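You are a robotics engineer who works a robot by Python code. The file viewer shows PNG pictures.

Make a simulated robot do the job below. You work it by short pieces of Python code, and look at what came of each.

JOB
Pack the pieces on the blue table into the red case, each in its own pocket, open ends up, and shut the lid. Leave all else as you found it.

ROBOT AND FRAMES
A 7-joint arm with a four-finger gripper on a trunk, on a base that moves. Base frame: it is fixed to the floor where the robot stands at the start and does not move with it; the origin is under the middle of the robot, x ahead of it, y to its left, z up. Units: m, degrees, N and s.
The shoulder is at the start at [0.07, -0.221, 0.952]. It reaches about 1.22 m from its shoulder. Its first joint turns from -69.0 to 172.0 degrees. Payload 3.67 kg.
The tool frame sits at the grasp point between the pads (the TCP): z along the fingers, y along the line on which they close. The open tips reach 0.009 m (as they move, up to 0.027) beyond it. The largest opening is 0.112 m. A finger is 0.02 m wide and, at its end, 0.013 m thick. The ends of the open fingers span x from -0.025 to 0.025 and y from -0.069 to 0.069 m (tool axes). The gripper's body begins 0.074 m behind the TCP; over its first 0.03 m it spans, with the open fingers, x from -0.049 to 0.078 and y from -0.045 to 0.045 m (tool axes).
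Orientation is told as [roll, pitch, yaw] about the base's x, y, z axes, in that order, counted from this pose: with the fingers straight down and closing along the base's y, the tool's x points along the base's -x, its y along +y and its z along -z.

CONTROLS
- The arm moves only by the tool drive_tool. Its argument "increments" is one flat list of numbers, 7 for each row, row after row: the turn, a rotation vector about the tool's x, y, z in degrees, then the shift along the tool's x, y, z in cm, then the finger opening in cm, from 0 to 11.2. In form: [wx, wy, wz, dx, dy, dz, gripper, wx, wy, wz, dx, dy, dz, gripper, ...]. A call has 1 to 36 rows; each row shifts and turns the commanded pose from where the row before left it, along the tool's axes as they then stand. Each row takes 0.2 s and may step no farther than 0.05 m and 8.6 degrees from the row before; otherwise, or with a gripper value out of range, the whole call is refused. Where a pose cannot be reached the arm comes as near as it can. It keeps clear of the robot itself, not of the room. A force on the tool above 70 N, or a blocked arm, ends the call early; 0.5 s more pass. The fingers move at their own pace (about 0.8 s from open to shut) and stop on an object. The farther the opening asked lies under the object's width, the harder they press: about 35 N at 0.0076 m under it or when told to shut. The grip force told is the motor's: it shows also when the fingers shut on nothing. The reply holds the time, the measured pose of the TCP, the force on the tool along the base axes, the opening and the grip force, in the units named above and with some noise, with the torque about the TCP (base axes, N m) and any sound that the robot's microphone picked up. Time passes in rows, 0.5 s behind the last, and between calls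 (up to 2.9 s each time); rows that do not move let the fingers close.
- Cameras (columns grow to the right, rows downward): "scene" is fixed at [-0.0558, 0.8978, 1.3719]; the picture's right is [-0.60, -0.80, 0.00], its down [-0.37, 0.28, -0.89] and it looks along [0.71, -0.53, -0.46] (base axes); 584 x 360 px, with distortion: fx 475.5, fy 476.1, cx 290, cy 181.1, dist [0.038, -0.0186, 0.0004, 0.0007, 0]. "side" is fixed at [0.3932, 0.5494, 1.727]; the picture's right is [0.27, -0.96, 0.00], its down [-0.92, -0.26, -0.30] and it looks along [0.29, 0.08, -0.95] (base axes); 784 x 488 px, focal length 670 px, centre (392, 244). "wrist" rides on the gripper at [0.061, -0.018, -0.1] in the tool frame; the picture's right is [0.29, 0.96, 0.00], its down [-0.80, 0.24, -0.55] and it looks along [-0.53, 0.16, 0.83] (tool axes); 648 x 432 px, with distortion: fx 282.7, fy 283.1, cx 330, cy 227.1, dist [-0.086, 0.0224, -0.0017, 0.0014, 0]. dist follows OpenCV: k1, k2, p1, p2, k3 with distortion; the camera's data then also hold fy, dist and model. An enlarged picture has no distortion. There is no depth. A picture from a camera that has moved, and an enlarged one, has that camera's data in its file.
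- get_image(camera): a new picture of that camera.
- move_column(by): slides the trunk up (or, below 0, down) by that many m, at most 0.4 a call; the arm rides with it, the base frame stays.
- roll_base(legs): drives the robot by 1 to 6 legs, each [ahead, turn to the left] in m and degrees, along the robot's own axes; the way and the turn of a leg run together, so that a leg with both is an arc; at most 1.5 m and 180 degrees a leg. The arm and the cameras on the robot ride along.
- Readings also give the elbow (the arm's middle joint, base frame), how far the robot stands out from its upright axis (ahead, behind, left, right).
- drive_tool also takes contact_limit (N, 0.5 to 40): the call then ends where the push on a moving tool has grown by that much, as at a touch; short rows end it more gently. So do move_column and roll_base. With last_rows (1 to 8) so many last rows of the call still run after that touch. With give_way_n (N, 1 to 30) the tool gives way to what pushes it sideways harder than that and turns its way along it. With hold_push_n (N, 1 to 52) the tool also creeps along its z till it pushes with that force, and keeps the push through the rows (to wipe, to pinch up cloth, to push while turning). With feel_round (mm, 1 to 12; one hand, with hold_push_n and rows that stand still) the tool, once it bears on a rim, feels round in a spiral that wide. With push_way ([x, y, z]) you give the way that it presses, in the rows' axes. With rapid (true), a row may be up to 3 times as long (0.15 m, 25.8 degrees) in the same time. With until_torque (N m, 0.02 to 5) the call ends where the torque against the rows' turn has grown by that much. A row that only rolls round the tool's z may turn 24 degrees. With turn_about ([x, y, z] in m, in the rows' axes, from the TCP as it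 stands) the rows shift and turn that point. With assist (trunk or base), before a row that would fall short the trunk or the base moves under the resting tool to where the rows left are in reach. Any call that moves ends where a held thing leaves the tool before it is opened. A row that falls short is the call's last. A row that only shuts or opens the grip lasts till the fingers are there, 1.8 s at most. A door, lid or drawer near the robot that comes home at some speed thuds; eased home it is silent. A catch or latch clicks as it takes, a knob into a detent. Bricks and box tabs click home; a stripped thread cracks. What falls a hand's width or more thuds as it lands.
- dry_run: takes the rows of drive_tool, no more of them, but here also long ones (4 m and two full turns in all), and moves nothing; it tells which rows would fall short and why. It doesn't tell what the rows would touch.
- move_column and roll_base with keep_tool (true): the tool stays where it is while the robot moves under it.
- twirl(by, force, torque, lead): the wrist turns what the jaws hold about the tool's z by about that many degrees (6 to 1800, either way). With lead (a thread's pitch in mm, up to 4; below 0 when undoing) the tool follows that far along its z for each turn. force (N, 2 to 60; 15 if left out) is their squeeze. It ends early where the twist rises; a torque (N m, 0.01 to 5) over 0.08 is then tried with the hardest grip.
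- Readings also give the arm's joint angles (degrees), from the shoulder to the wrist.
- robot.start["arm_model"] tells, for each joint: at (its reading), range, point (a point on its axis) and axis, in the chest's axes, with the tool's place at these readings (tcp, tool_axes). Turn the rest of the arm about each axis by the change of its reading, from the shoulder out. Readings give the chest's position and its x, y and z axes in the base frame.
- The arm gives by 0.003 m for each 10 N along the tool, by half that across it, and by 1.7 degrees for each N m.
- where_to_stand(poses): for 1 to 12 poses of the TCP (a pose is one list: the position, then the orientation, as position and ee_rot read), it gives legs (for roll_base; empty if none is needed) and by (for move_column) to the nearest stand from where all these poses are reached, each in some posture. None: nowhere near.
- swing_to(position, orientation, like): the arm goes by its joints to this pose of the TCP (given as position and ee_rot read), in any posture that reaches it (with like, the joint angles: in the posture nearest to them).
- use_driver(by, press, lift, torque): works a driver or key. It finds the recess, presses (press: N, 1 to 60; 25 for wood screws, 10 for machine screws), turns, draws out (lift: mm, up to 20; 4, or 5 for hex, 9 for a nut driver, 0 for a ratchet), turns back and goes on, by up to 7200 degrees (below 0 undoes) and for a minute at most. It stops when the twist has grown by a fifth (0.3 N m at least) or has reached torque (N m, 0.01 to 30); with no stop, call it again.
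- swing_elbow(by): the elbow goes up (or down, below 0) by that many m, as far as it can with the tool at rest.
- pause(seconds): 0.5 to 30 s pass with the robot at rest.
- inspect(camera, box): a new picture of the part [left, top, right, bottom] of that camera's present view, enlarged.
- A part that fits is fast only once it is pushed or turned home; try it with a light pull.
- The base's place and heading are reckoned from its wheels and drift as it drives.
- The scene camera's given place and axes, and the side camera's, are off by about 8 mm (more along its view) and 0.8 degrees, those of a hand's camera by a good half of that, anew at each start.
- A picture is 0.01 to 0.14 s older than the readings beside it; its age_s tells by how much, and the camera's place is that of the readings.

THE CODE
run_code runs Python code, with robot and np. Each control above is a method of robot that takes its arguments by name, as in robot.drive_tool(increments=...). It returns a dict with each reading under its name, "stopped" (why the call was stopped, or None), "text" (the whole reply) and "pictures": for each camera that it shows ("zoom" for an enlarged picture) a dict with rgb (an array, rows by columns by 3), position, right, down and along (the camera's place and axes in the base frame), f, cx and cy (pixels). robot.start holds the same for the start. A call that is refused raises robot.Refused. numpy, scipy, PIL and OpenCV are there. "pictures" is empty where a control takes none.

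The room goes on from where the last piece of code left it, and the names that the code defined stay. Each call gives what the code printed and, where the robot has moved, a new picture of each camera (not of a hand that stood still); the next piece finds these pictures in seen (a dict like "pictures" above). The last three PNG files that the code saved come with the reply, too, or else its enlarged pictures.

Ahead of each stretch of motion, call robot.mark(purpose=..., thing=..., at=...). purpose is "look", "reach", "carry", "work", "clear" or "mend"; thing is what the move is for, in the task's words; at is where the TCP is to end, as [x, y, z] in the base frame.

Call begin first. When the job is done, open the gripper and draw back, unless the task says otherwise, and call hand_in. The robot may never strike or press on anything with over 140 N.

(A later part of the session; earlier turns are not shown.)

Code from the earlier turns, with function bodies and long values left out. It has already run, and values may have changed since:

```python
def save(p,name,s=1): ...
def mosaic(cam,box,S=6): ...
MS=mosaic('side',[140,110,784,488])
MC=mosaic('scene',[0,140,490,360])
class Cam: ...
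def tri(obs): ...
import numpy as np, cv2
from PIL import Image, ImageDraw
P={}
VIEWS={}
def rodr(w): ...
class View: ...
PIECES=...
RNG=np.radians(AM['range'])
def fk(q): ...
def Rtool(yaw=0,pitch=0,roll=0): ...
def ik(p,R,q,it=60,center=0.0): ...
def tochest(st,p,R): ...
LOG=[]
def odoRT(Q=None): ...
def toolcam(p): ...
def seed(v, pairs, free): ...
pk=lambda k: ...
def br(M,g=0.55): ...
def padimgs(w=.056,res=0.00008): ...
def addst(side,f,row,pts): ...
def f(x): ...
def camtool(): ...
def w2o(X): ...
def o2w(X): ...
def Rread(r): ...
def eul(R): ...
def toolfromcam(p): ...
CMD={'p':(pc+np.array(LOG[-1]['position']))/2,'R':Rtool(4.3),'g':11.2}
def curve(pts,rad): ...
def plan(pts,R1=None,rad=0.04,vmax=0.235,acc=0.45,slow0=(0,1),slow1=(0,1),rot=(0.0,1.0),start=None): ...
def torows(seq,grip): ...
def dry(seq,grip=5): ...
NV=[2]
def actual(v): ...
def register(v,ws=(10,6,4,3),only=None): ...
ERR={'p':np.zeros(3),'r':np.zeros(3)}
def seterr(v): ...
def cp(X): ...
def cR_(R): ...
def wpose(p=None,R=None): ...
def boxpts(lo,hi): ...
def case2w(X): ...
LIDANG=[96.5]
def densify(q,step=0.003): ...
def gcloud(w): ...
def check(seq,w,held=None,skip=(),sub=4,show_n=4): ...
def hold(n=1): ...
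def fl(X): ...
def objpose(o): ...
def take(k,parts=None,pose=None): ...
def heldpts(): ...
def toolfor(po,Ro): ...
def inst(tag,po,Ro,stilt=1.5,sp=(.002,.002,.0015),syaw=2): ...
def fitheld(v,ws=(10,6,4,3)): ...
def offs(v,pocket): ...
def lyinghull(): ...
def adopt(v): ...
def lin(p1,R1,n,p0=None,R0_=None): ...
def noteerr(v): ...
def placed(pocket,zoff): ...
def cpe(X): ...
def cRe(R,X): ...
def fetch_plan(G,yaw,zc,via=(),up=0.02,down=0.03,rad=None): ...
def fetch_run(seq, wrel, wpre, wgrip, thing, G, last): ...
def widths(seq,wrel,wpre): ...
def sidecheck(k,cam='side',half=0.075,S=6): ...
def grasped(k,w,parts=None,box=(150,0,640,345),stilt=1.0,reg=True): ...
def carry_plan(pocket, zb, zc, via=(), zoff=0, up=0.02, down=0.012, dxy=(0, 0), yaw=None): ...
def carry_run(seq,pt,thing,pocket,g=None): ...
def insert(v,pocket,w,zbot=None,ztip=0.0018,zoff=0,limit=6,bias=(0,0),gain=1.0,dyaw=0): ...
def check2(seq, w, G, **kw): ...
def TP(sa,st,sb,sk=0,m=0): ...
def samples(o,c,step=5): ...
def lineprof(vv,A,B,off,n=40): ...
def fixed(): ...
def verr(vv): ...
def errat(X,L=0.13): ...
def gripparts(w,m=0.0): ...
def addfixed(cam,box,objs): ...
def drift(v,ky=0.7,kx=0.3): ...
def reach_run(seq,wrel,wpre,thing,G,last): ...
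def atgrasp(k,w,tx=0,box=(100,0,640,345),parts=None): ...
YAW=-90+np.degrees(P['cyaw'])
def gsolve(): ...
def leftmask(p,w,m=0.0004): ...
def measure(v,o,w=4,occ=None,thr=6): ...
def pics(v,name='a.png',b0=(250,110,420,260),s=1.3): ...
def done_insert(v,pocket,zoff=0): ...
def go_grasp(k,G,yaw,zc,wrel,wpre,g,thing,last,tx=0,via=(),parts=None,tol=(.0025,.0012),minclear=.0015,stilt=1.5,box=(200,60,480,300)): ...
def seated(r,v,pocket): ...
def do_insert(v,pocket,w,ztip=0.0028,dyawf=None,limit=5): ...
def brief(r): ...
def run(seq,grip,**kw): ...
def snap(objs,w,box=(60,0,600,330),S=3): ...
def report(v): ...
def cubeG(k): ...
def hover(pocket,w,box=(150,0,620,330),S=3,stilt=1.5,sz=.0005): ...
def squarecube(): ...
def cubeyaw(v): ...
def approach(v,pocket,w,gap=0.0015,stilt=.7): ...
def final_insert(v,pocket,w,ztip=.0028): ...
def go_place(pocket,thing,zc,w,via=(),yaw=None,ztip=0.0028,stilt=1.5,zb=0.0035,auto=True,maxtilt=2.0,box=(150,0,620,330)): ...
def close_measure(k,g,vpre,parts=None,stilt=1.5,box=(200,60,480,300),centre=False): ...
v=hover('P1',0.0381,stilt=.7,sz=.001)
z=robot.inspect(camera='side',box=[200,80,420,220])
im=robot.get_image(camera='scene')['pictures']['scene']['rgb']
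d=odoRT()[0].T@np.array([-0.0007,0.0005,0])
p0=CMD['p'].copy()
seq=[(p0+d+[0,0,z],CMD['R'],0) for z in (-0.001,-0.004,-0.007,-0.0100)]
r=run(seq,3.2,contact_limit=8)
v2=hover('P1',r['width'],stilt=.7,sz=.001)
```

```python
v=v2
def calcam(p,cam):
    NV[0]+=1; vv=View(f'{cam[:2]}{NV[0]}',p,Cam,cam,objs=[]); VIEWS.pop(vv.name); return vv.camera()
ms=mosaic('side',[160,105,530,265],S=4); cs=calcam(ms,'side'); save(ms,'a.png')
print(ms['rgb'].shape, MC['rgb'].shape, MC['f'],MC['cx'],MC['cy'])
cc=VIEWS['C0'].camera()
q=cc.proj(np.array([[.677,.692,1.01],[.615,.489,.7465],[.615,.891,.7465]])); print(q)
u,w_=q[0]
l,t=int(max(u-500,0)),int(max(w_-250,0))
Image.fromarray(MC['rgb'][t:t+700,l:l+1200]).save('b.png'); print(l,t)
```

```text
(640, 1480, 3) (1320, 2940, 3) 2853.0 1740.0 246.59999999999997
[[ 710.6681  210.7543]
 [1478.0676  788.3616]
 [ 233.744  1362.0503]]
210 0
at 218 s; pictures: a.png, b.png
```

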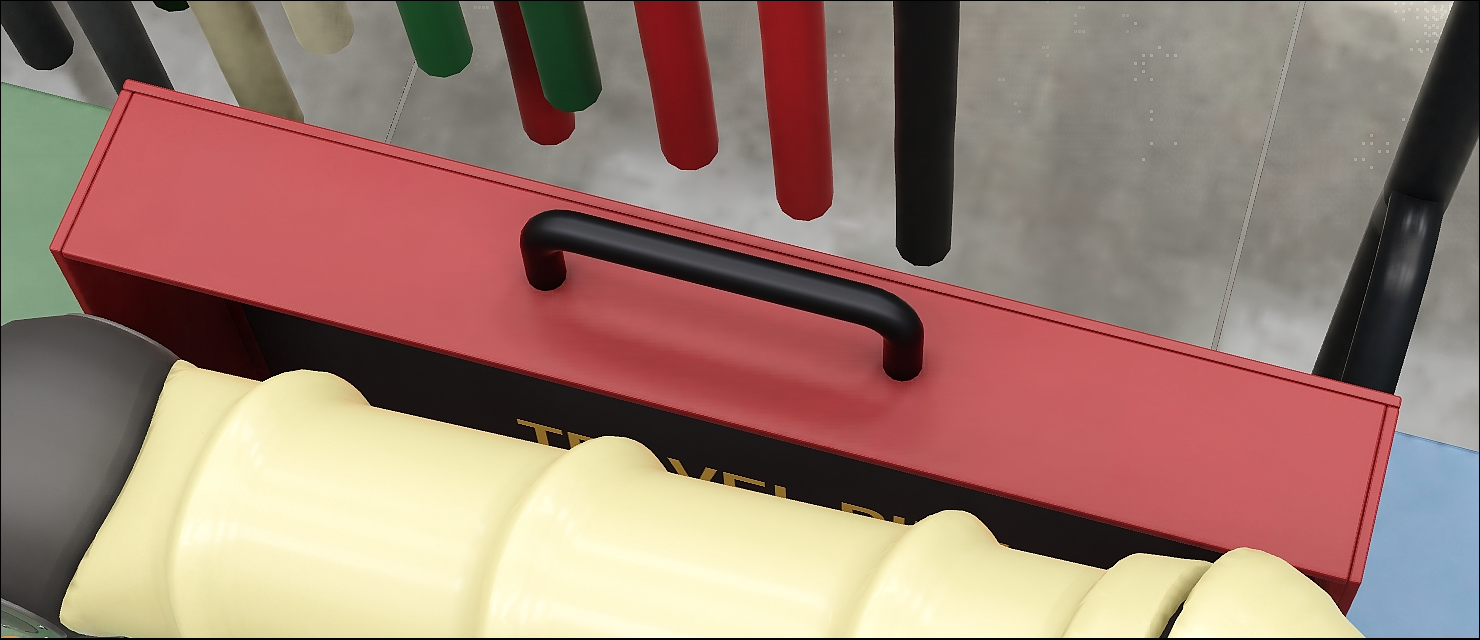

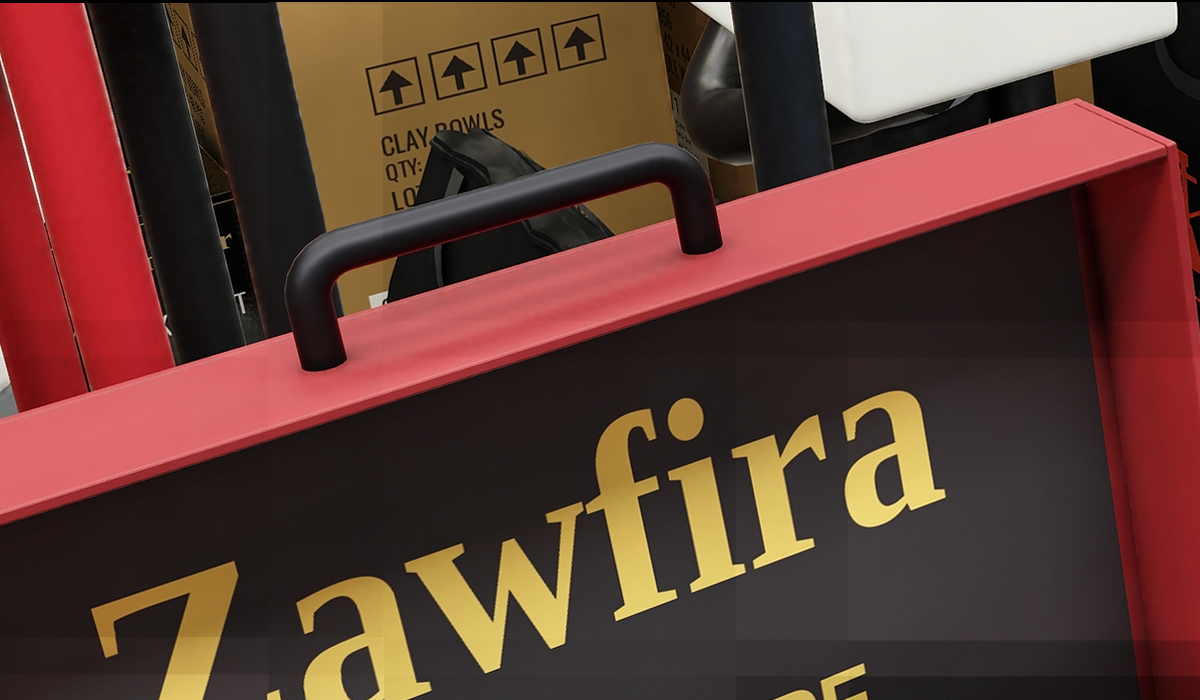

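```python
o=np.array([210,0])
def T2(a,b): 
    X,e=tri([(cs,np.array(a,float)),(cc,np.array(b,float)+o)]); return X,np.round(np.array(e)*1000,1)
def w2case(X): return (np.atleast_2d(X)-[P['P5.x'],P['P5.y'],P['zf']])@rodr([0,0,P['cyaw']])
for nm,a,b in [('far-right back',(1401,398),(1078,99)),('right front',(1361,583),(1175,143)),('postL',(546,275),(323,361)),('postR',(903,365),(702,245))]:
    X,e=T2(a,b); print(nm,X,e,w2case(X))
# bar axis: planes through the centre line in both pictures
def plane(c,a,b):
    n=np.cross(c.ray(np.array(a,float))[0],c.ray(np.array(b,float))[0]); n/=np.linalg.norm(n); return n,n@c.t
from scipy.ndimage import map_coordinates
def edgeline(im,a,b,half,n=25):
    a,b=np.array(a,float),np.array(b,float); d=(b-a)/np.linalg.norm(b-a); nn=np.array([-d[1],d[0]]); out=[]
    s=np.arange(-half,half,.25)
    prof=[]
    for t in np.linspace(0,1,n):
        q=a+(b-a)*t+s[:,None]*nn
        prof.append([map_coordinates(im[...,k].astype(float),[q[:,1],q[:,0]],order=1) for k in range(3)])
    return s,np.array(prof),nn
s,pr,nn=edgeline(ms['rgb'],(610,238),(840,298),40)
red=pr[:,0]-pr[:,1]
for k in (0,12,24):
    m=red[k]<40; idx=np.where(m&(np.abs(s)<26))[0]; print(s[idx[0]],s[idx[-1]])
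Image.fromarray(MC['rgb'][100:400,470:970]).resize((1500,900),Image.LANCZOS).save('a.png')
Image.fromarray(MC['rgb'][600:1000,1100:1700]).resize((1500,1000),Image.LANCZOS).save('b.png')
```

```text
far-right back [0.7044 0.4934 0.9789] [0.1 0.1] [[ 0.1375 -0.0396  0.2363]]
right front [0.6434 0.4926 0.9853] [0.1 0.1] [[ 0.0765 -0.0398  0.2427]]
postL [0.6718 0.7477 0.9831] [0.2 0.2] [[0.1076 0.215  0.2405]]
postR [0.673  0.6375 0.9833] [0.2 0.2] [[0.1076 0.1048 0.2407]]
-17.25 22.25
-18.75 21.0
-19.75 20.0
at 218 s; pictures: a.png, b.png
```

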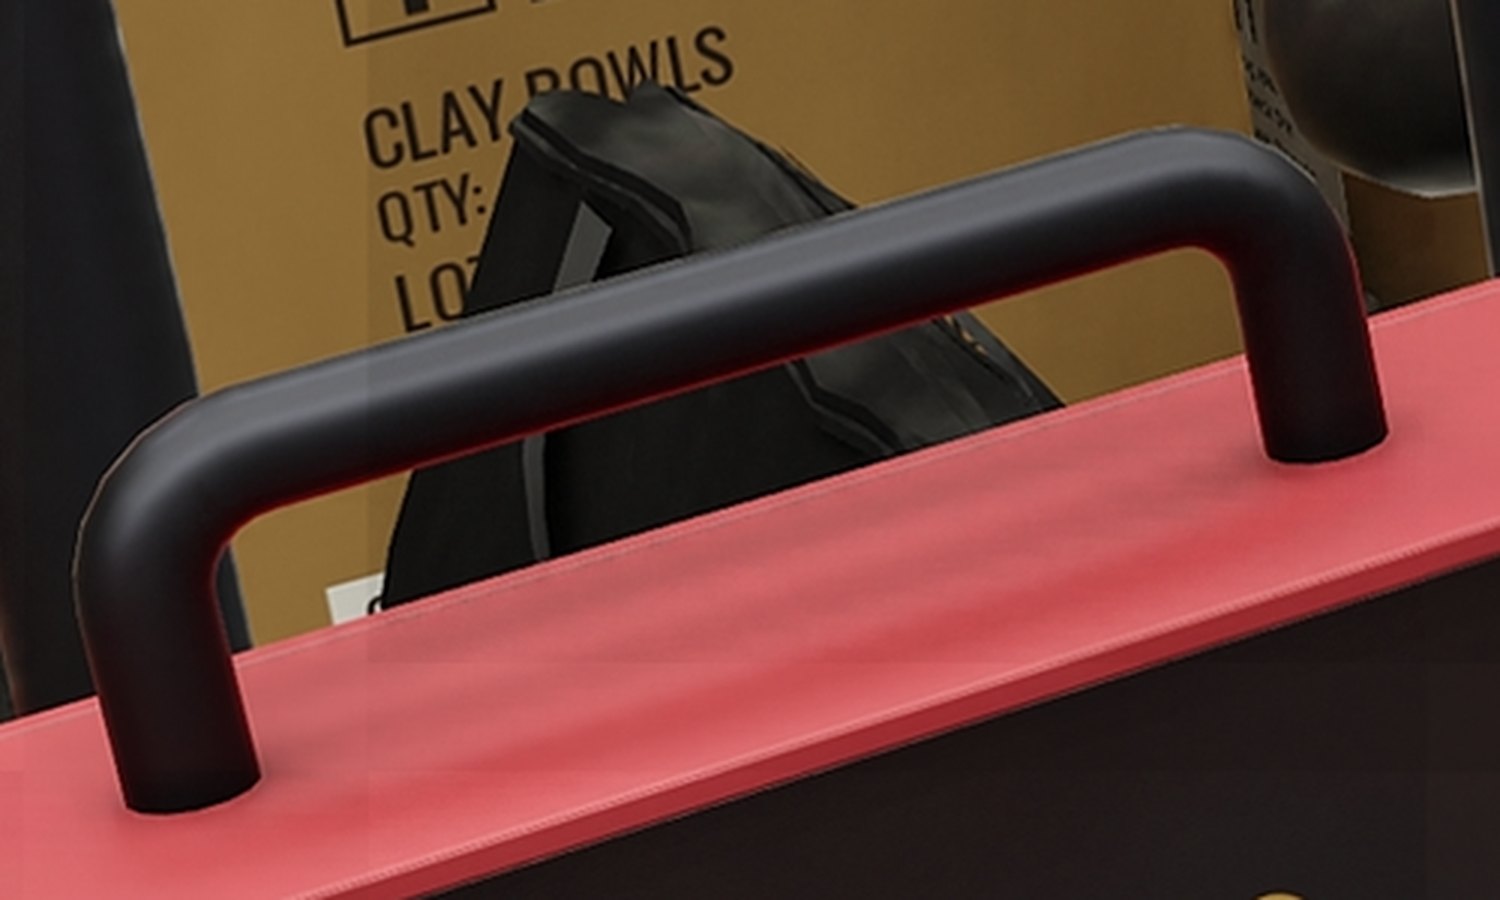

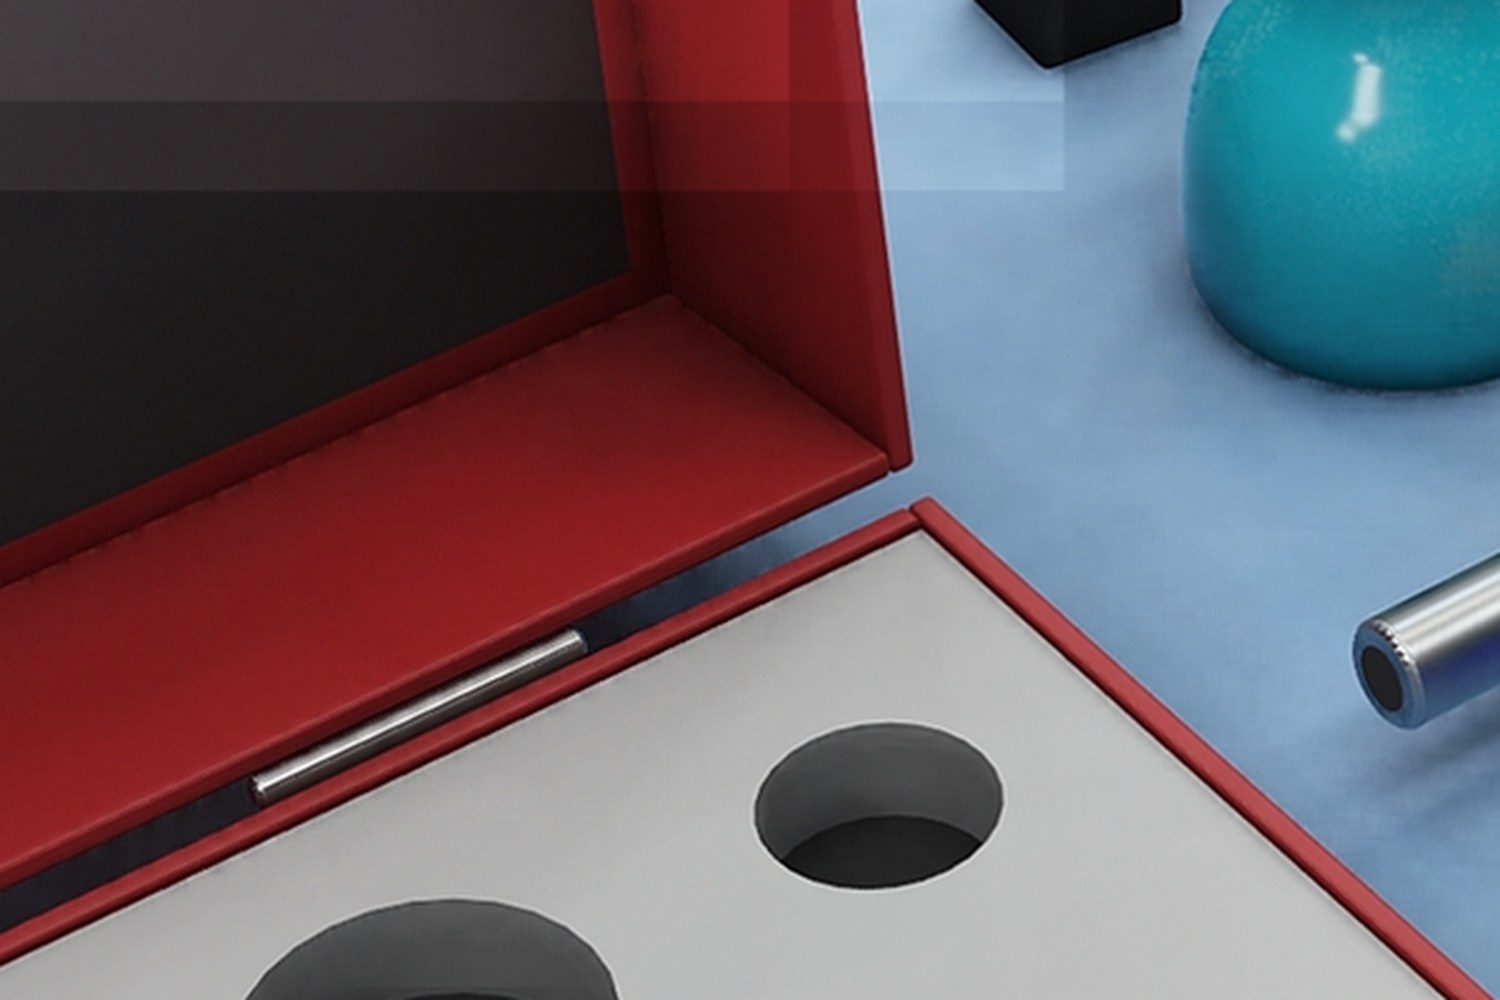

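```python
def fromcrop(q,o,s): return (np.array(q,float)+.5)/s-.5+o
# bar edges in scene
top=[fromcrop(q,(470,100),3) for q in ((300,362),(1100,142))]; bot=[fromcrop(q,(470,100),3) for q in ((300,502),(1100,270))]
n1,d1=plane(cc,*top); n2,d2=plane(cc,*bot)
a_,b_=np.array([610,238.]),np.array([840,298.])
n3,d3=plane(cs,a_+nn*-17.25,b_+nn*-19.75); n4,d4=plane(cs,a_+nn*22.25,b_+nn*20)
ey=rodr([0,0,P['cyaw']])[:,1]
for yc in (0.12,0.16,0.20):
    X0=case2w([.11,yc,.265])[0]
    A=[];b=[]
    for n,d in((n1,d1),(n2,d2),(n3,d3),(n4,d4)):
        sg=np.sign(n@X0-d); A.append(np.r_[n,-sg]); b.append(d)
    A.append(np.r_[ey,0]); b.append(ey@X0)
    sol=np.linalg.lstsq(np.array(A),np.array(b),rcond=None)[0]; print(sol, w2case(sol[:3]), (np.array(A)@sol-b)*1000)
cs0=VIEWS['S0'].camera()
q=cs0.proj(case2w([[.0505,.03,.004],[.0505,.29,.004]])); print(q, MS['rgb'].shape)
u,w_=q[0]; l,t=int(u-300),int(w_-200); print(l,t)
Image.fromarray(MS['rgb'][t:t+400,l:l+600]).resize((1500,1000),Image.LANCZOS).save('a.png')
```

```text
[0.6768 0.6527 1.0123 0.0058] [[0.1116 0.12   0.2697]] [ 0.1163 -0.1158 -0.1156  0.1165 -0.0007]
[0.6763 0.6927 1.0124 0.0058] [[0.1115 0.16   0.2698]] [ 0.1744 -0.1737 -0.1734  0.1747 -0.001 ]
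[0.6758 0.7327 1.0126 0.0059] [[0.1114 0.2    0.27  ]] [ 0.2326 -0.2315 -0.2312  0.2329 -0.0013]
[[1711.775  1151.6375]
 [ 711.4734  887.5135]] (2268, 3864, 3)
1411 951
at 218 s; pictures: a.png
```

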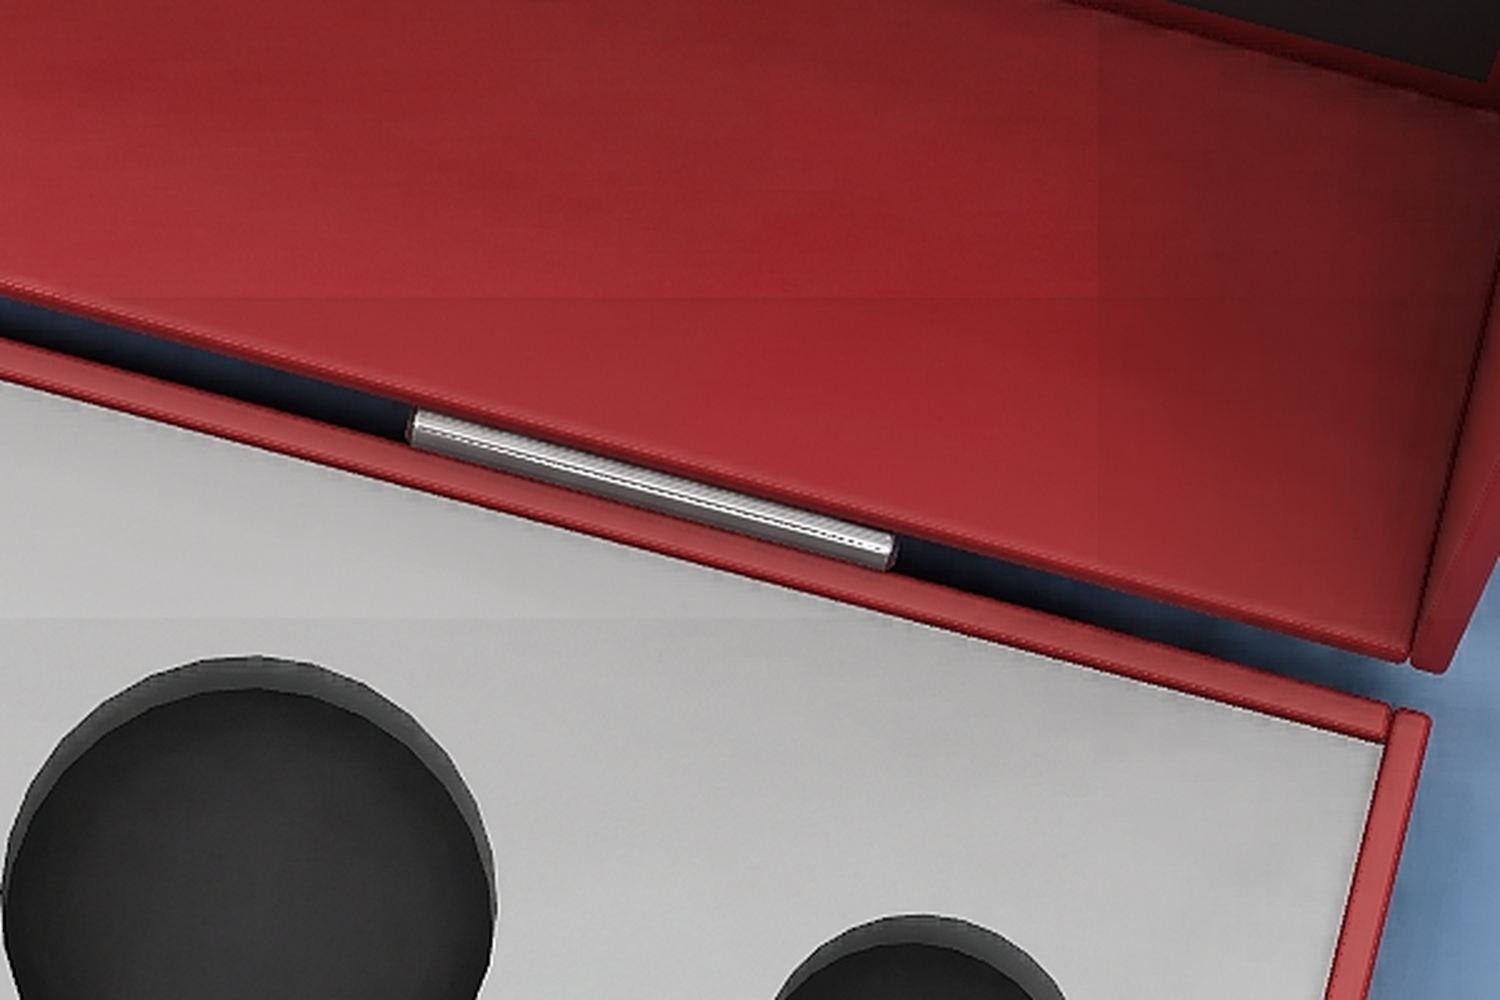

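```python
def T3(a,b):
    X,e=tri([(cs0,fromcrop(a,(1411,951),2.5)),(cc,fromcrop(b,(1100,600),2.5))]); print(w2case(X)[0],np.round(np.array(e)*1000,2)); return w2case(X)[0]
print('pin'); pL=T3((410,422),(256,790)); pR=T3((897,549),(581,642))
print('case corner'); cK=T3((1431,716),(931,498))
print('lid corner'); lK=T3((1443,673),(913,463))
lF=np.array([0.0765,-0.0398,0.2427]); lB=np.array([0.1375,-0.0396,0.2363])
print('lid len',np.linalg.norm(lF-lK),'angle',np.degrees(np.arctan2(lF[2]-lK[2],-(lF[0]-lK[0]))), 'depth dir',np.degrees(np.arctan2(lB[2]-lF[2],lB[0]-lF[0])),np.linalg.norm(lB-lF))
print('posts->bar angle',np.degrees(np.arctan2(.2698-.2406,-(.1115-.1076))))
```

```text
pin
[0.0494 0.0646 0.0037] [0.21 0.21]
[0.0499 0.015  0.0025] [0.14 0.14]
case corner
[ 0.0477 -0.0399  0.0011] [0.21 0.21]
lid corner
[ 0.0514 -0.0397  0.005 ] [0.08 0.08]
lid len 0.23902374975799992 angle 96.03946297392608 depth dir -5.989447747121532 0.06133514490078263
posts->bar angle 97.60749571909663
at 218 s; pictures: none, as the robot has not moved
```

```python
ms2=mosaic('side',[100,0,620,260],S=2.5); cs2=calcam(ms2,'side')
mc2=mosaic('scene',[0,0,300,280],S=4); cc2=calcam(mc2,'scene')
def drawbox(p,c,name):
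    im=np.ascontiguousarray(p['rgb']).copy()
    for z in (1.02,1.15,1.3,1.42):
        X=np.array([[.676-.08,.692-.08,z],[.676+.08,.692-.08,z],[.676+.08,.692+.1,z],[.676-.08,.692+.1,z]])
        q=c.proj(X).astype(np.int32); cv2.polylines(im,[q],True,(0,255,255),1)
    Image.fromarray(im).save(name)
drawbox(ms2,cs2,'a.png'); drawbox(mc2,cc2,'b.png')
print(robot.start['pictures']['scene']['rgb'].shape); save(robot.start['pictures']['scene'],'c.png',2)
```

```text
(360, 584, 3)
at 218 s; pictures: a.png, b.png, c.png
```

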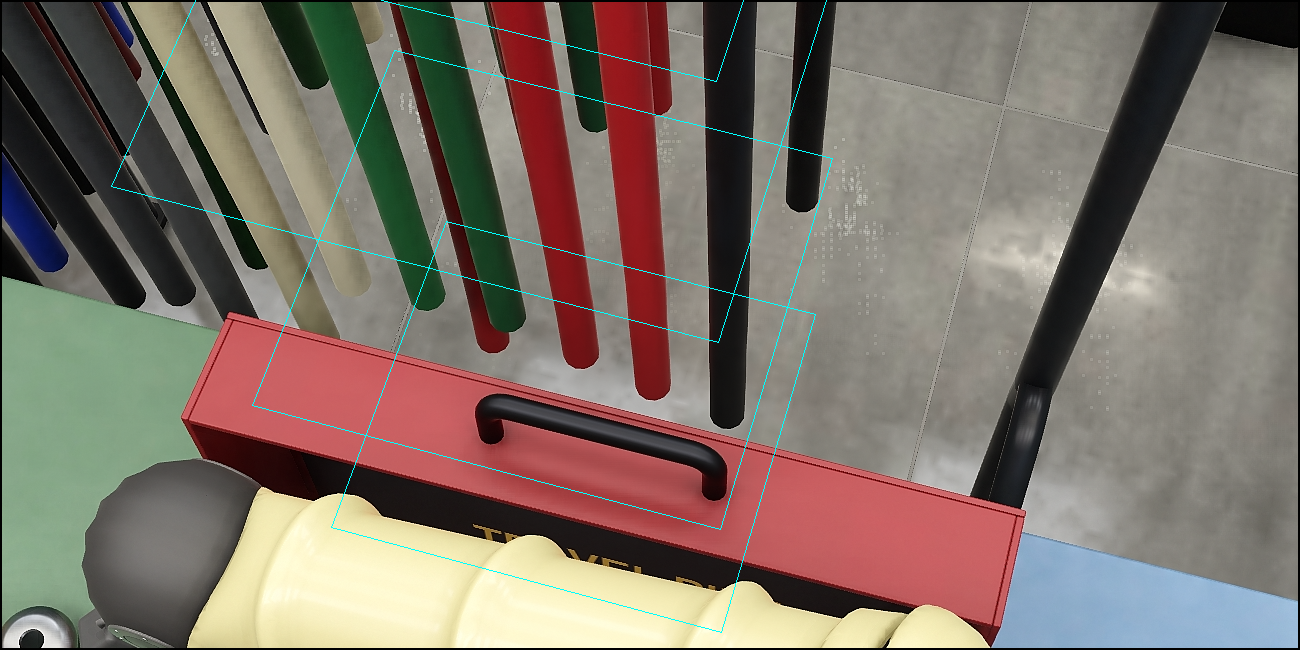

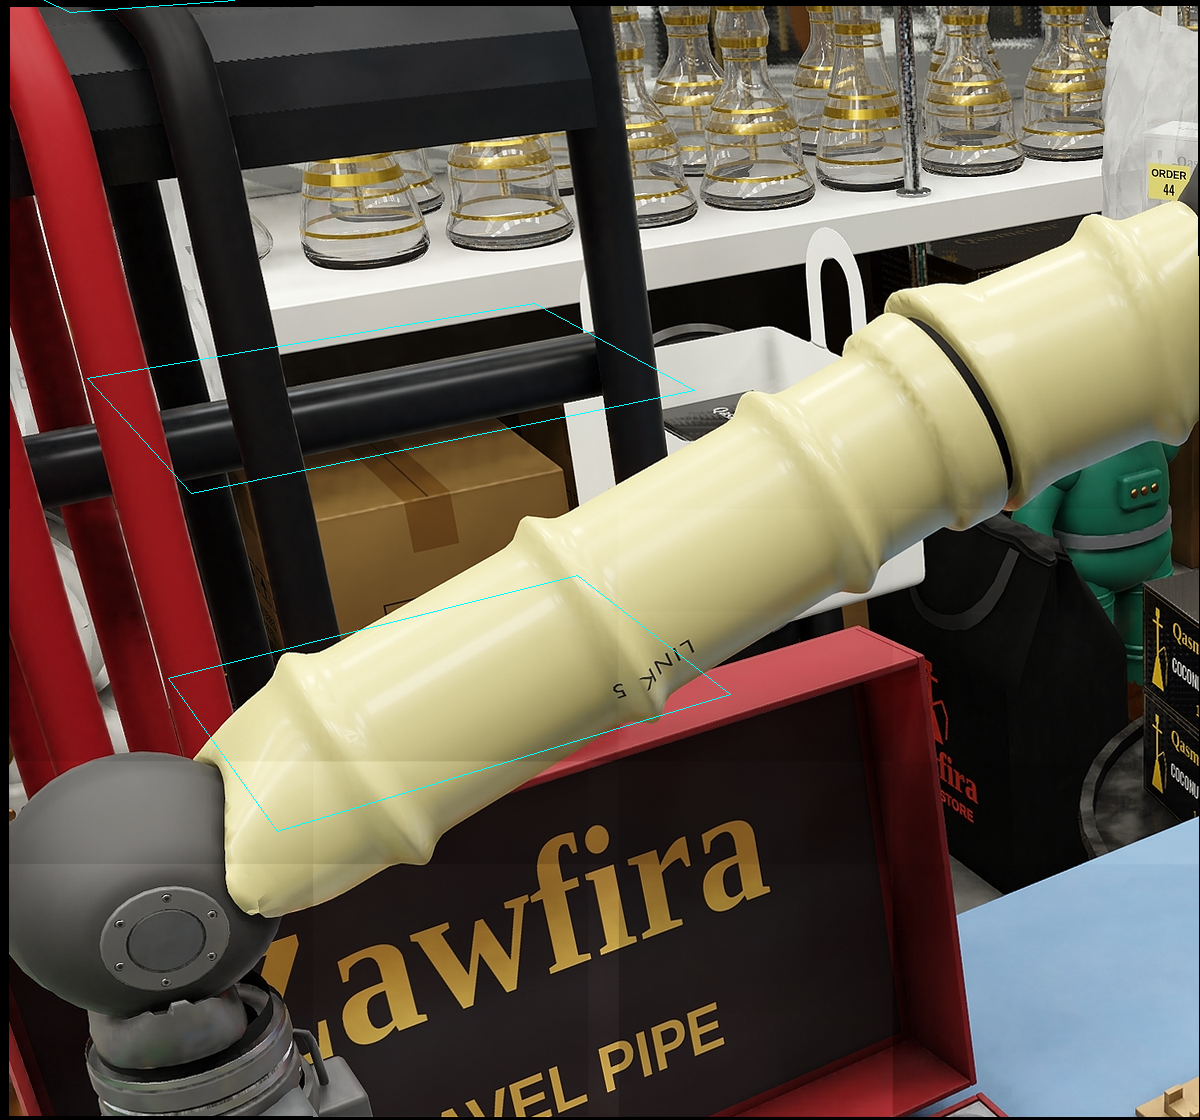

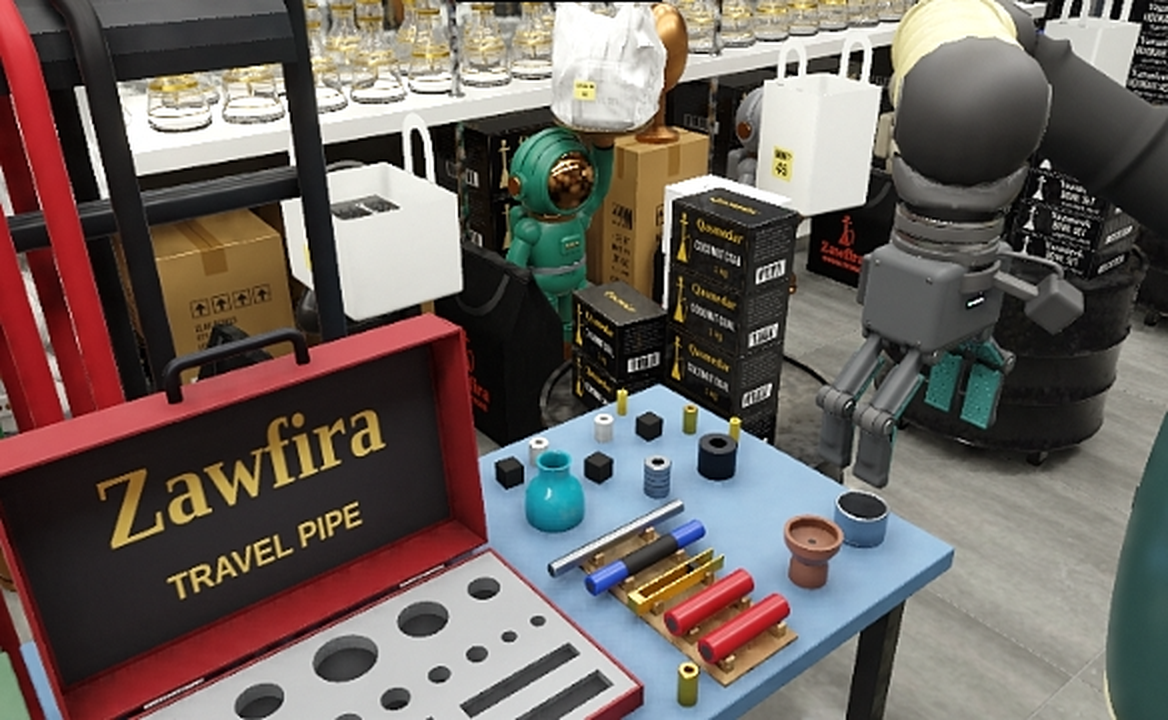

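```python
def linex(pa,pb,zs):
    out=[]
    for z in zs:
        A=np.array([pa[0],pb[0],[0,0,1]]); out.append(np.linalg.solve(A,[pa[1],pb[1],z]))
    return np.array(out)
print('black hose',linex(plane(cs2,(730,10),(727,420)),plane(cc2,(205,130),(305,620)),(.8,1.0,1.2,1.3)))
print('red hose',linex(plane(cs2,(620,10),(653,390)),plane(cc2,(62,150),(195,680)),(.8,1.0,1.2,1.3)))
print('post',linex(plane(cs2,(1190,10),(1035,380)),plane(cc2,(597,150),(638,440)),(.8,1.0,1.2,1.3)))
print(RNG*180/np.pi)
print(errat(np.array([.676,.69,1.02])),errat(np.array([.34,.69,.78])),ERR)
```

```text
black hose [[0.9293 0.7023 0.8   ]
 [0.9214 0.6996 1.    ]
 [0.9136 0.6969 1.2   ]
 [0.9097 0.6956 1.3   ]]
red hose [[0.9202 0.7598 0.8   ]
 [0.9184 0.7581 1.    ]
 [0.9166 0.7564 1.2   ]
 [0.9157 0.7555 1.3   ]]
post [[1.0066 0.4723 0.8   ]
 [1.015  0.4702 1.    ]
 [1.0233 0.4682 1.2   ]
 [1.0275 0.4672 1.3   ]]
[[ -66.  170.]
 [ -23.  147.]
 [-147.  147.]
 [   2.  144.]
 [-164.  164.]
 [-115.  115.]
 [-172.  172.]]
(array([-0.0013, -0.0009, -0.    ]), array([-0.0007,  0.0009, -0.0009])) (array([-0.0013, -0.0005,  0.    ]), array([-0.0009,  0.0008, -0.0007])) {'p': array([-0.0009, -0.0011,  0.0005]), 'r': array([-0.0004,  0.0001, -0.0036])}
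at 218 s; pictures: none, as the robot has not moved
```

```python
HH=np.array([0.0505,0.160,0.002]); BA,BB=0.2727,0.0327
def lidpt(th,a=BA,b=BB):
    t=np.radians(th); return case2w(HH+[-a*np.cos(t)+b*np.sin(t),0,a*np.sin(t)+b*np.cos(t)])[0]
print(lidpt(96),lidpt(0))
YL=np.degrees(P['cyaw'])-90
def Rl(phi): return rodr(-np.radians(phi)*ey)@Rtool(YL)
print(Rl(0),Rl(90))
DB=0.011
def lidpose(th,phi): 
    R=Rl(phi); return lidpt(th)-R[:,2]*DB,R
for phi1 in (90,75,60):
    p,R=lidpose(96,0)
    seq=[(CMD['p']+[0,0,.2],CMD['R'],0),(cpe(p+[0,0,.05]),cRe(R,p),0),(cpe(p),cRe(R,p),0)]
    for u in np.linspace(0,1,13)[1:]:
        p,R=lidpose(96*(1-u),phi1*u); seq.append((cpe(p),cRe(R,p),0))
    r=dry(seq); print({k:r[k] for k in r if k not in('text','pictures')})
st=(-0.1013,0.5112,4.23,1.1714)
for phi1 in (90,75,60,45):
    q=np.radians([93.8,-3.4,70.8,80.6,97.2,71.4,-4.3]); print('phi1',phi1)
    poses=[(CMD['p']+[0,0,.1],CMD['R']),(CMD['p']+[0,0,.2],CMD['R'])]+[lidpose(96*(1-u),phi1*u) for u in np.linspace(0,1,25)]
    for i,(p,R) in enumerate(poses):
        pc,Rc_,Rc=tochest(st,p,R); q,e=ik(pc,Rc_,q)
        if i>=2 and (i-2)%6==0:
            t,_,pts,_=fk(q); W=pts@Rc.T+[st[0],st[1],st[3]]; print(np.round(np.degrees(q)),round(e,4),'elbow',np.round(W[3],2),'wrist',np.round(W[5],2))
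```

```text
[0.6763 0.6927 1.0124] [0.3426 0.6892 0.7773]
[[-0.0105  0.9999  0.    ]
 [ 0.9999  0.0105  0.    ]
 [ 0.      0.     -1.    ]] [[-0.0105  0.      0.9999]
 [ 0.9999 -0.      0.0105]
 [ 0.      1.     -0.    ]]
15 would fall short: row 14, 15 (row 14: joint 2, 6 at its end (1 is at the shoulder); short by 0.037 m and 7.0 degrees; another posture of the arm reaches the last pose; with assist the robot looks for a place from which the rows are in reach)
{'stopped': None, 'would fall short': 'row 14, 15 (row 14: joint 2, 6 at its end (1 is at the shoulder); short by 0.037 m and 7.0 degrees; another posture of the arm reaches the last pose; with assist the robot looks for a place from which the rows are in reach)'}
15 would fall short: row 15 (row 15: joint 2, 6 at its end (1 is at the shoulder); short by 0.019 m and 3.0 degrees; another posture of the arm reaches the last pose; with assist the robot looks for a place from which the rows are in reach)
{'stopped': None, 'would fall short': 'row 15 (row 15: joint 2, 6 at its end (1 is at the shoulder); short by 0.019 m and 3.0 degrees; another posture of the arm reaches the last pose; with assist the robot looks for a place from which the rows are in reach)'}
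15 every row is in reach
{'stopped': None, 'every row is in reach': ''}
phi1 90
[104.  13.  78.  82. 105.  83. -19.] 0.0 elbow [0.49 0.25 1.29] wrist [0.68 0.69 1.24]
[113.  15.  73. 111.  84.  75.   9.] 0.0 elbow [0.47 0.23 1.36] wrist [0.47 0.69 1.23]
[116.   6.  66. 129.  60.  85.  42.] 0.0 elbow [0.46 0.31 1.38] wrist [0.29 0.69 1.13]
[108. -14.  53. 132.  45. 109.  67.] 0.0 elbow [0.45 0.49 1.31] wrist [0.16 0.69 0.97]
[ 94. -23.  31. 120.  46. 115.  89.] 0.1392 elbow [0.44 0.55 1.17] wrist [0.18 0.65 0.78]
phi1 75
[104.  13.  78.  82. 105.  83. -19.] 0.0 elbow [0.49 0.25 1.29] wrist [0.68 0.69 1.24]
[112.  16.  74. 109.  88.  76.   6.] 0.0 elbow [0.47 0.22 1.35] wrist [0.49 0.69 1.23]
[115.   8.  68. 127.  66.  81.  36.] 0.0 elbow [0.46 0.29 1.38] wrist [0.32 0.69 1.15]
[110.  -9.  57. 133.  50.  99.  62.] 0.0 elbow [0.46 0.44 1.32] wrist [0.19 0.69 1.01]
[ 96. -23.  39. 125.  42. 115.  78.] 0.03 elbow [0.44 0.55 1.19] wrist [0.14 0.68 0.84]
phi1 60
[104.  13.  78.  82. 105.  83. -19.] 0.0 elbow [0.49 0.25 1.29] wrist [0.68 0.69 1.24]
[111.  16.  75. 107.  92.  76.   4.] 0.0 elbow [0.47 0.22 1.35] wrist [0.5  0.69 1.24]
[114.  11.  70. 125.  73.  78.  30.] 0.0 elbow [0.47 0.27 1.37] wrist [0.34 0.69 1.17]
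[110.  -3.  61. 133.  55.  90.  55.] 0.0 elbow [0.47 0.39 1.33] wrist [0.22 0.69 1.05]
[ 99. -19.  46. 128.  43. 105.  72.] 0.0 elbow [0.45 0.52 1.22] wrist [0.14 0.69 0.89]
phi1 45
[104.  13.  78.  82. 105.  83. -19.] 0.0 elbow [0.49 0.25 1.29] wrist [0.68 0.69 1.24]
[110.  16.  76. 105.  95.  77.   1.] 0.0 elbow [0.47 0.22 1.34] wrist [0.52 0.69 1.24]
[112.  13.  72. 122.  81.  76.  24.] 0.0 elbow [0.47 0.25 1.36] wrist [0.37 0.69 1.18]
[109.   2.  64. 131.  63.  82.  47.] 0.0 elbow [0.48 0.35 1.33] wrist [0.25 0.69 1.08]
[100. -10.  52. 130.  48.  93.  64.] 0.0 elbow [0.48 0.45 1.24] wrist [0.18 0.69 0.94]
at 218 s; pictures: scene, wrist, side
```

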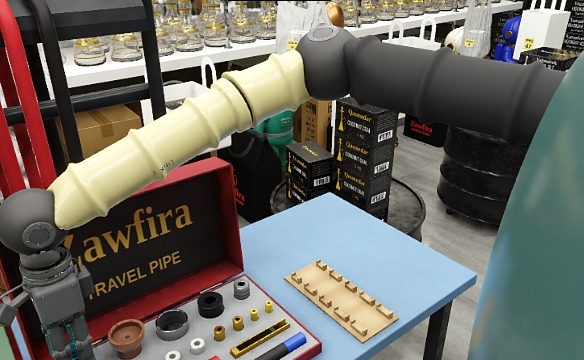

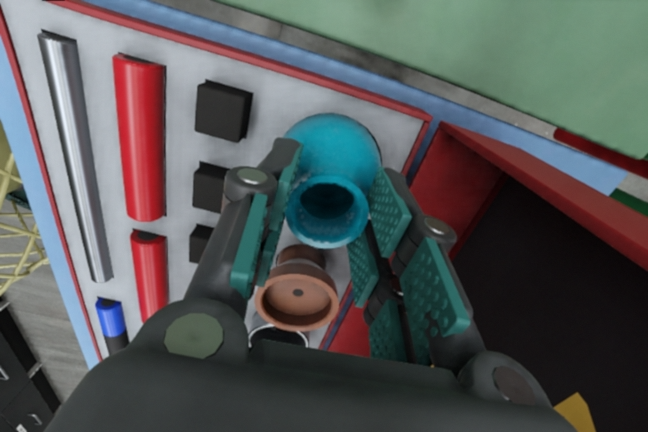

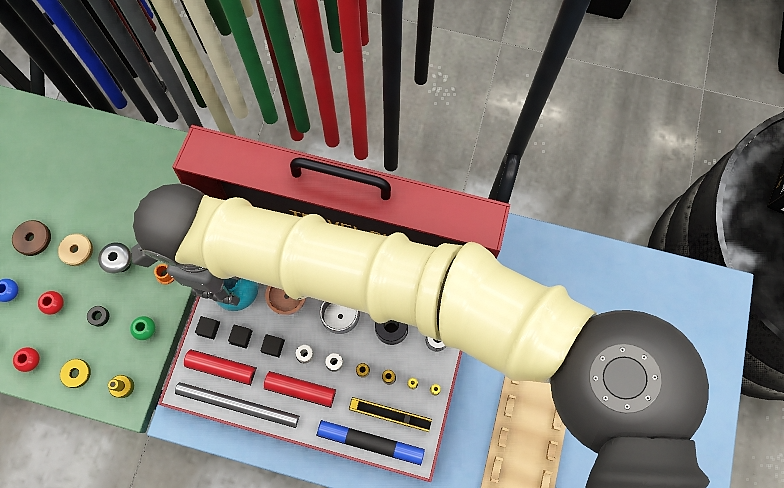

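```python
_fixed0=fixed
def fixed():
    F=_fixed0(); Rr=rodr([0,np.radians(LIDANG[0]),0]); o=[HH[0],0,HH[2]]
    F['lid']=case2w(boxpts([-.2427,-.0405,0],[-.003,.361,.0615])@Rr.T+o)
    an=np.linspace(0,2*np.pi,12,endpoint=False)
    bar=np.array([[-BA+.006*np.cos(t),y,BB+.006*np.sin(t)] for t in an for y in(.099,.221)])
    F['bar']=case2w(bar@Rr.T+o)
    return F
LIDANG[0]=96.0
done_insert(v,'P1')
print(PIECES)
G,RG=lidpose(96,0); G=G+[-.0007,0,0]
p0=CMD['p'].copy(); Gc=cpe(G)
pts=[p0+[0,0,.075],np.array([Gc[0]-.10,Gc[1]+.035,Gc[2]+.062]),Gc+[0,0,.062],Gc]
seqL=plan(pts,cRe(RG,G),rad=0.05,slow0=(0.02,0.08),slow1=(0.03,0.08),rot=(0.3,0.9))
check2(seqL,0.05,G,show_n=6); dry(seqL)
for s in seqL: print(np.round(s[0],3))
```

```text
['red2+', 'red1+', 'tongs+', 'blue+', 'stem+', 'y2+', 'y1+', 'b2+', 'b1+', 'w2+', 'w1+', 'c1+', 'c2+', 'c3+', 'diff+', 'blk+', 'cup+', 'bowl+', 'bowl+bowlrim', 'vase+', 'vase+vaserim']
clearance mm: [('hand-vase+vaserim', 5.3, 0), ('hand-lid', 11.1, 13), ('hand-vase+', 17.1, 0), ('hand-bar', 17.7, 12)] rows 14
14 every row is in reach
[0.561 0.854 0.823]
[0.561 0.854 0.839]
[0.561 0.852 0.869]
[0.563 0.839 0.912]
[0.566 0.817 0.953]
[0.569 0.793 0.993]
[0.573 0.77  1.033]
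[0.581 0.748 1.068]
[0.607 0.73  1.084]
[0.646 0.715 1.083]
[0.67  0.707 1.067]
[0.676 0.705 1.048]
[0.677 0.705 1.032]
[0.677 0.705 1.023]
at 218 s; pictures: scene, wrist, side
```

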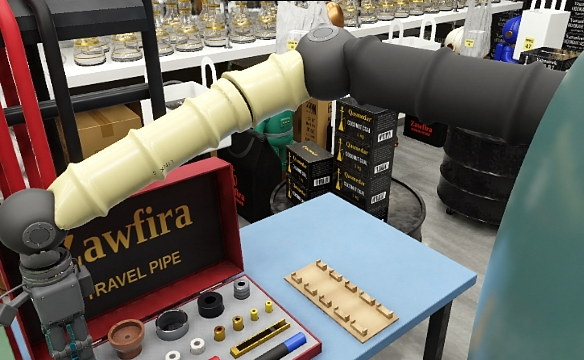

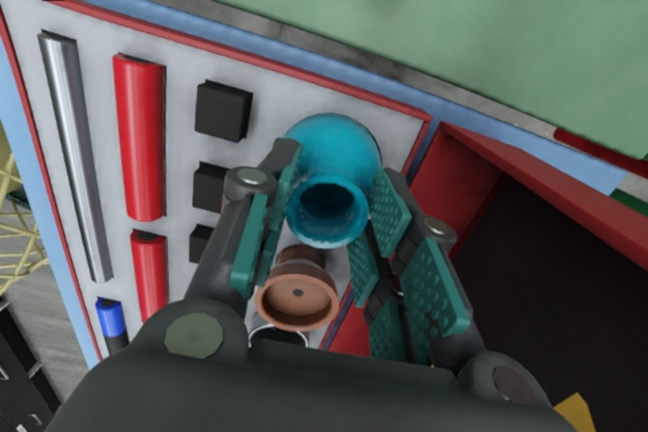

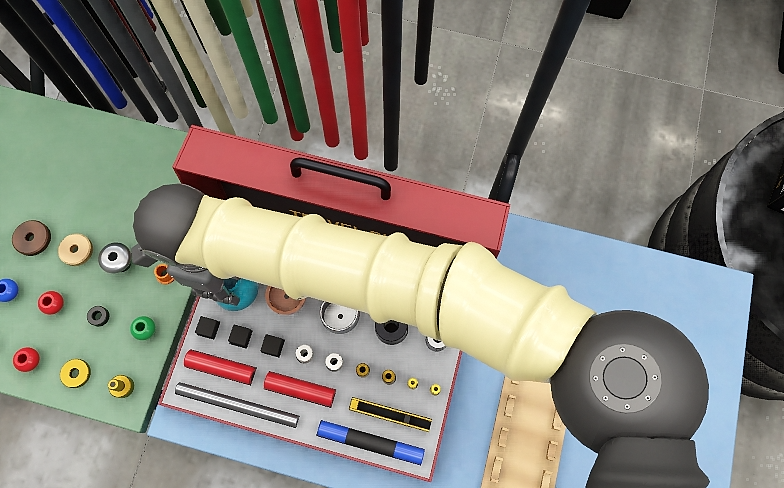

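```python
r=reach_run(seqL,5.0,5.0,'handle of the lid',G,'teal vase')
print(r['text'])
ms3=mosaic('side',[140,260,480,488],S=4); save(ms3,'a.png')
mc3=mosaic('scene',[0,230,340,360],S=4); save(mc3,'b.png')
```

```text
t 218.3 pos [0.5604, 0.8538, 0.8138] F [0.7, 0.3, -0.1] w 0.0502 gf 0.0 stopped None
t 221.6 pos [0.6766, 0.7029, 1.0234] F [-0.3, 0.2, -0.1] w 0.0502 gf 0.1 stopped None
time: 221.6
position: [0.6766, 0.7029, 1.0234]
ee_rot: [0.0, 0.2, -89.3]
contact_force: [-0.3, 0.2, -0.1]
moment: [0.02, -0.01, 0.02]
width: 0.0502
gripper_force: 0.1
joint angles: [104.4, 11.9, 77.6, 81.5, 105.6, 83.0, -19.2]
elbow: [0.4914, 0.2614, 1.2897]
joints allow a turn about the tool's z of: [220.0, -150.0]
trunk travel left (down, up): [-0.62, 0.22]
robot x, y, heading: [-0.1011, 0.5144, 4.4]
stands out: [0.846, 0.28, 0.3, 0.379]
chest position: [-0.1009, 0.511, 1.1715]
chest axes: [[0.9973, 0.0737, -0.0004], [-0.0737, 0.9973, 0.0002], [0.0004, -0.0002, 1.0]]
at 222 s; pictures: scene, wrist, side, a.png, b.png
```

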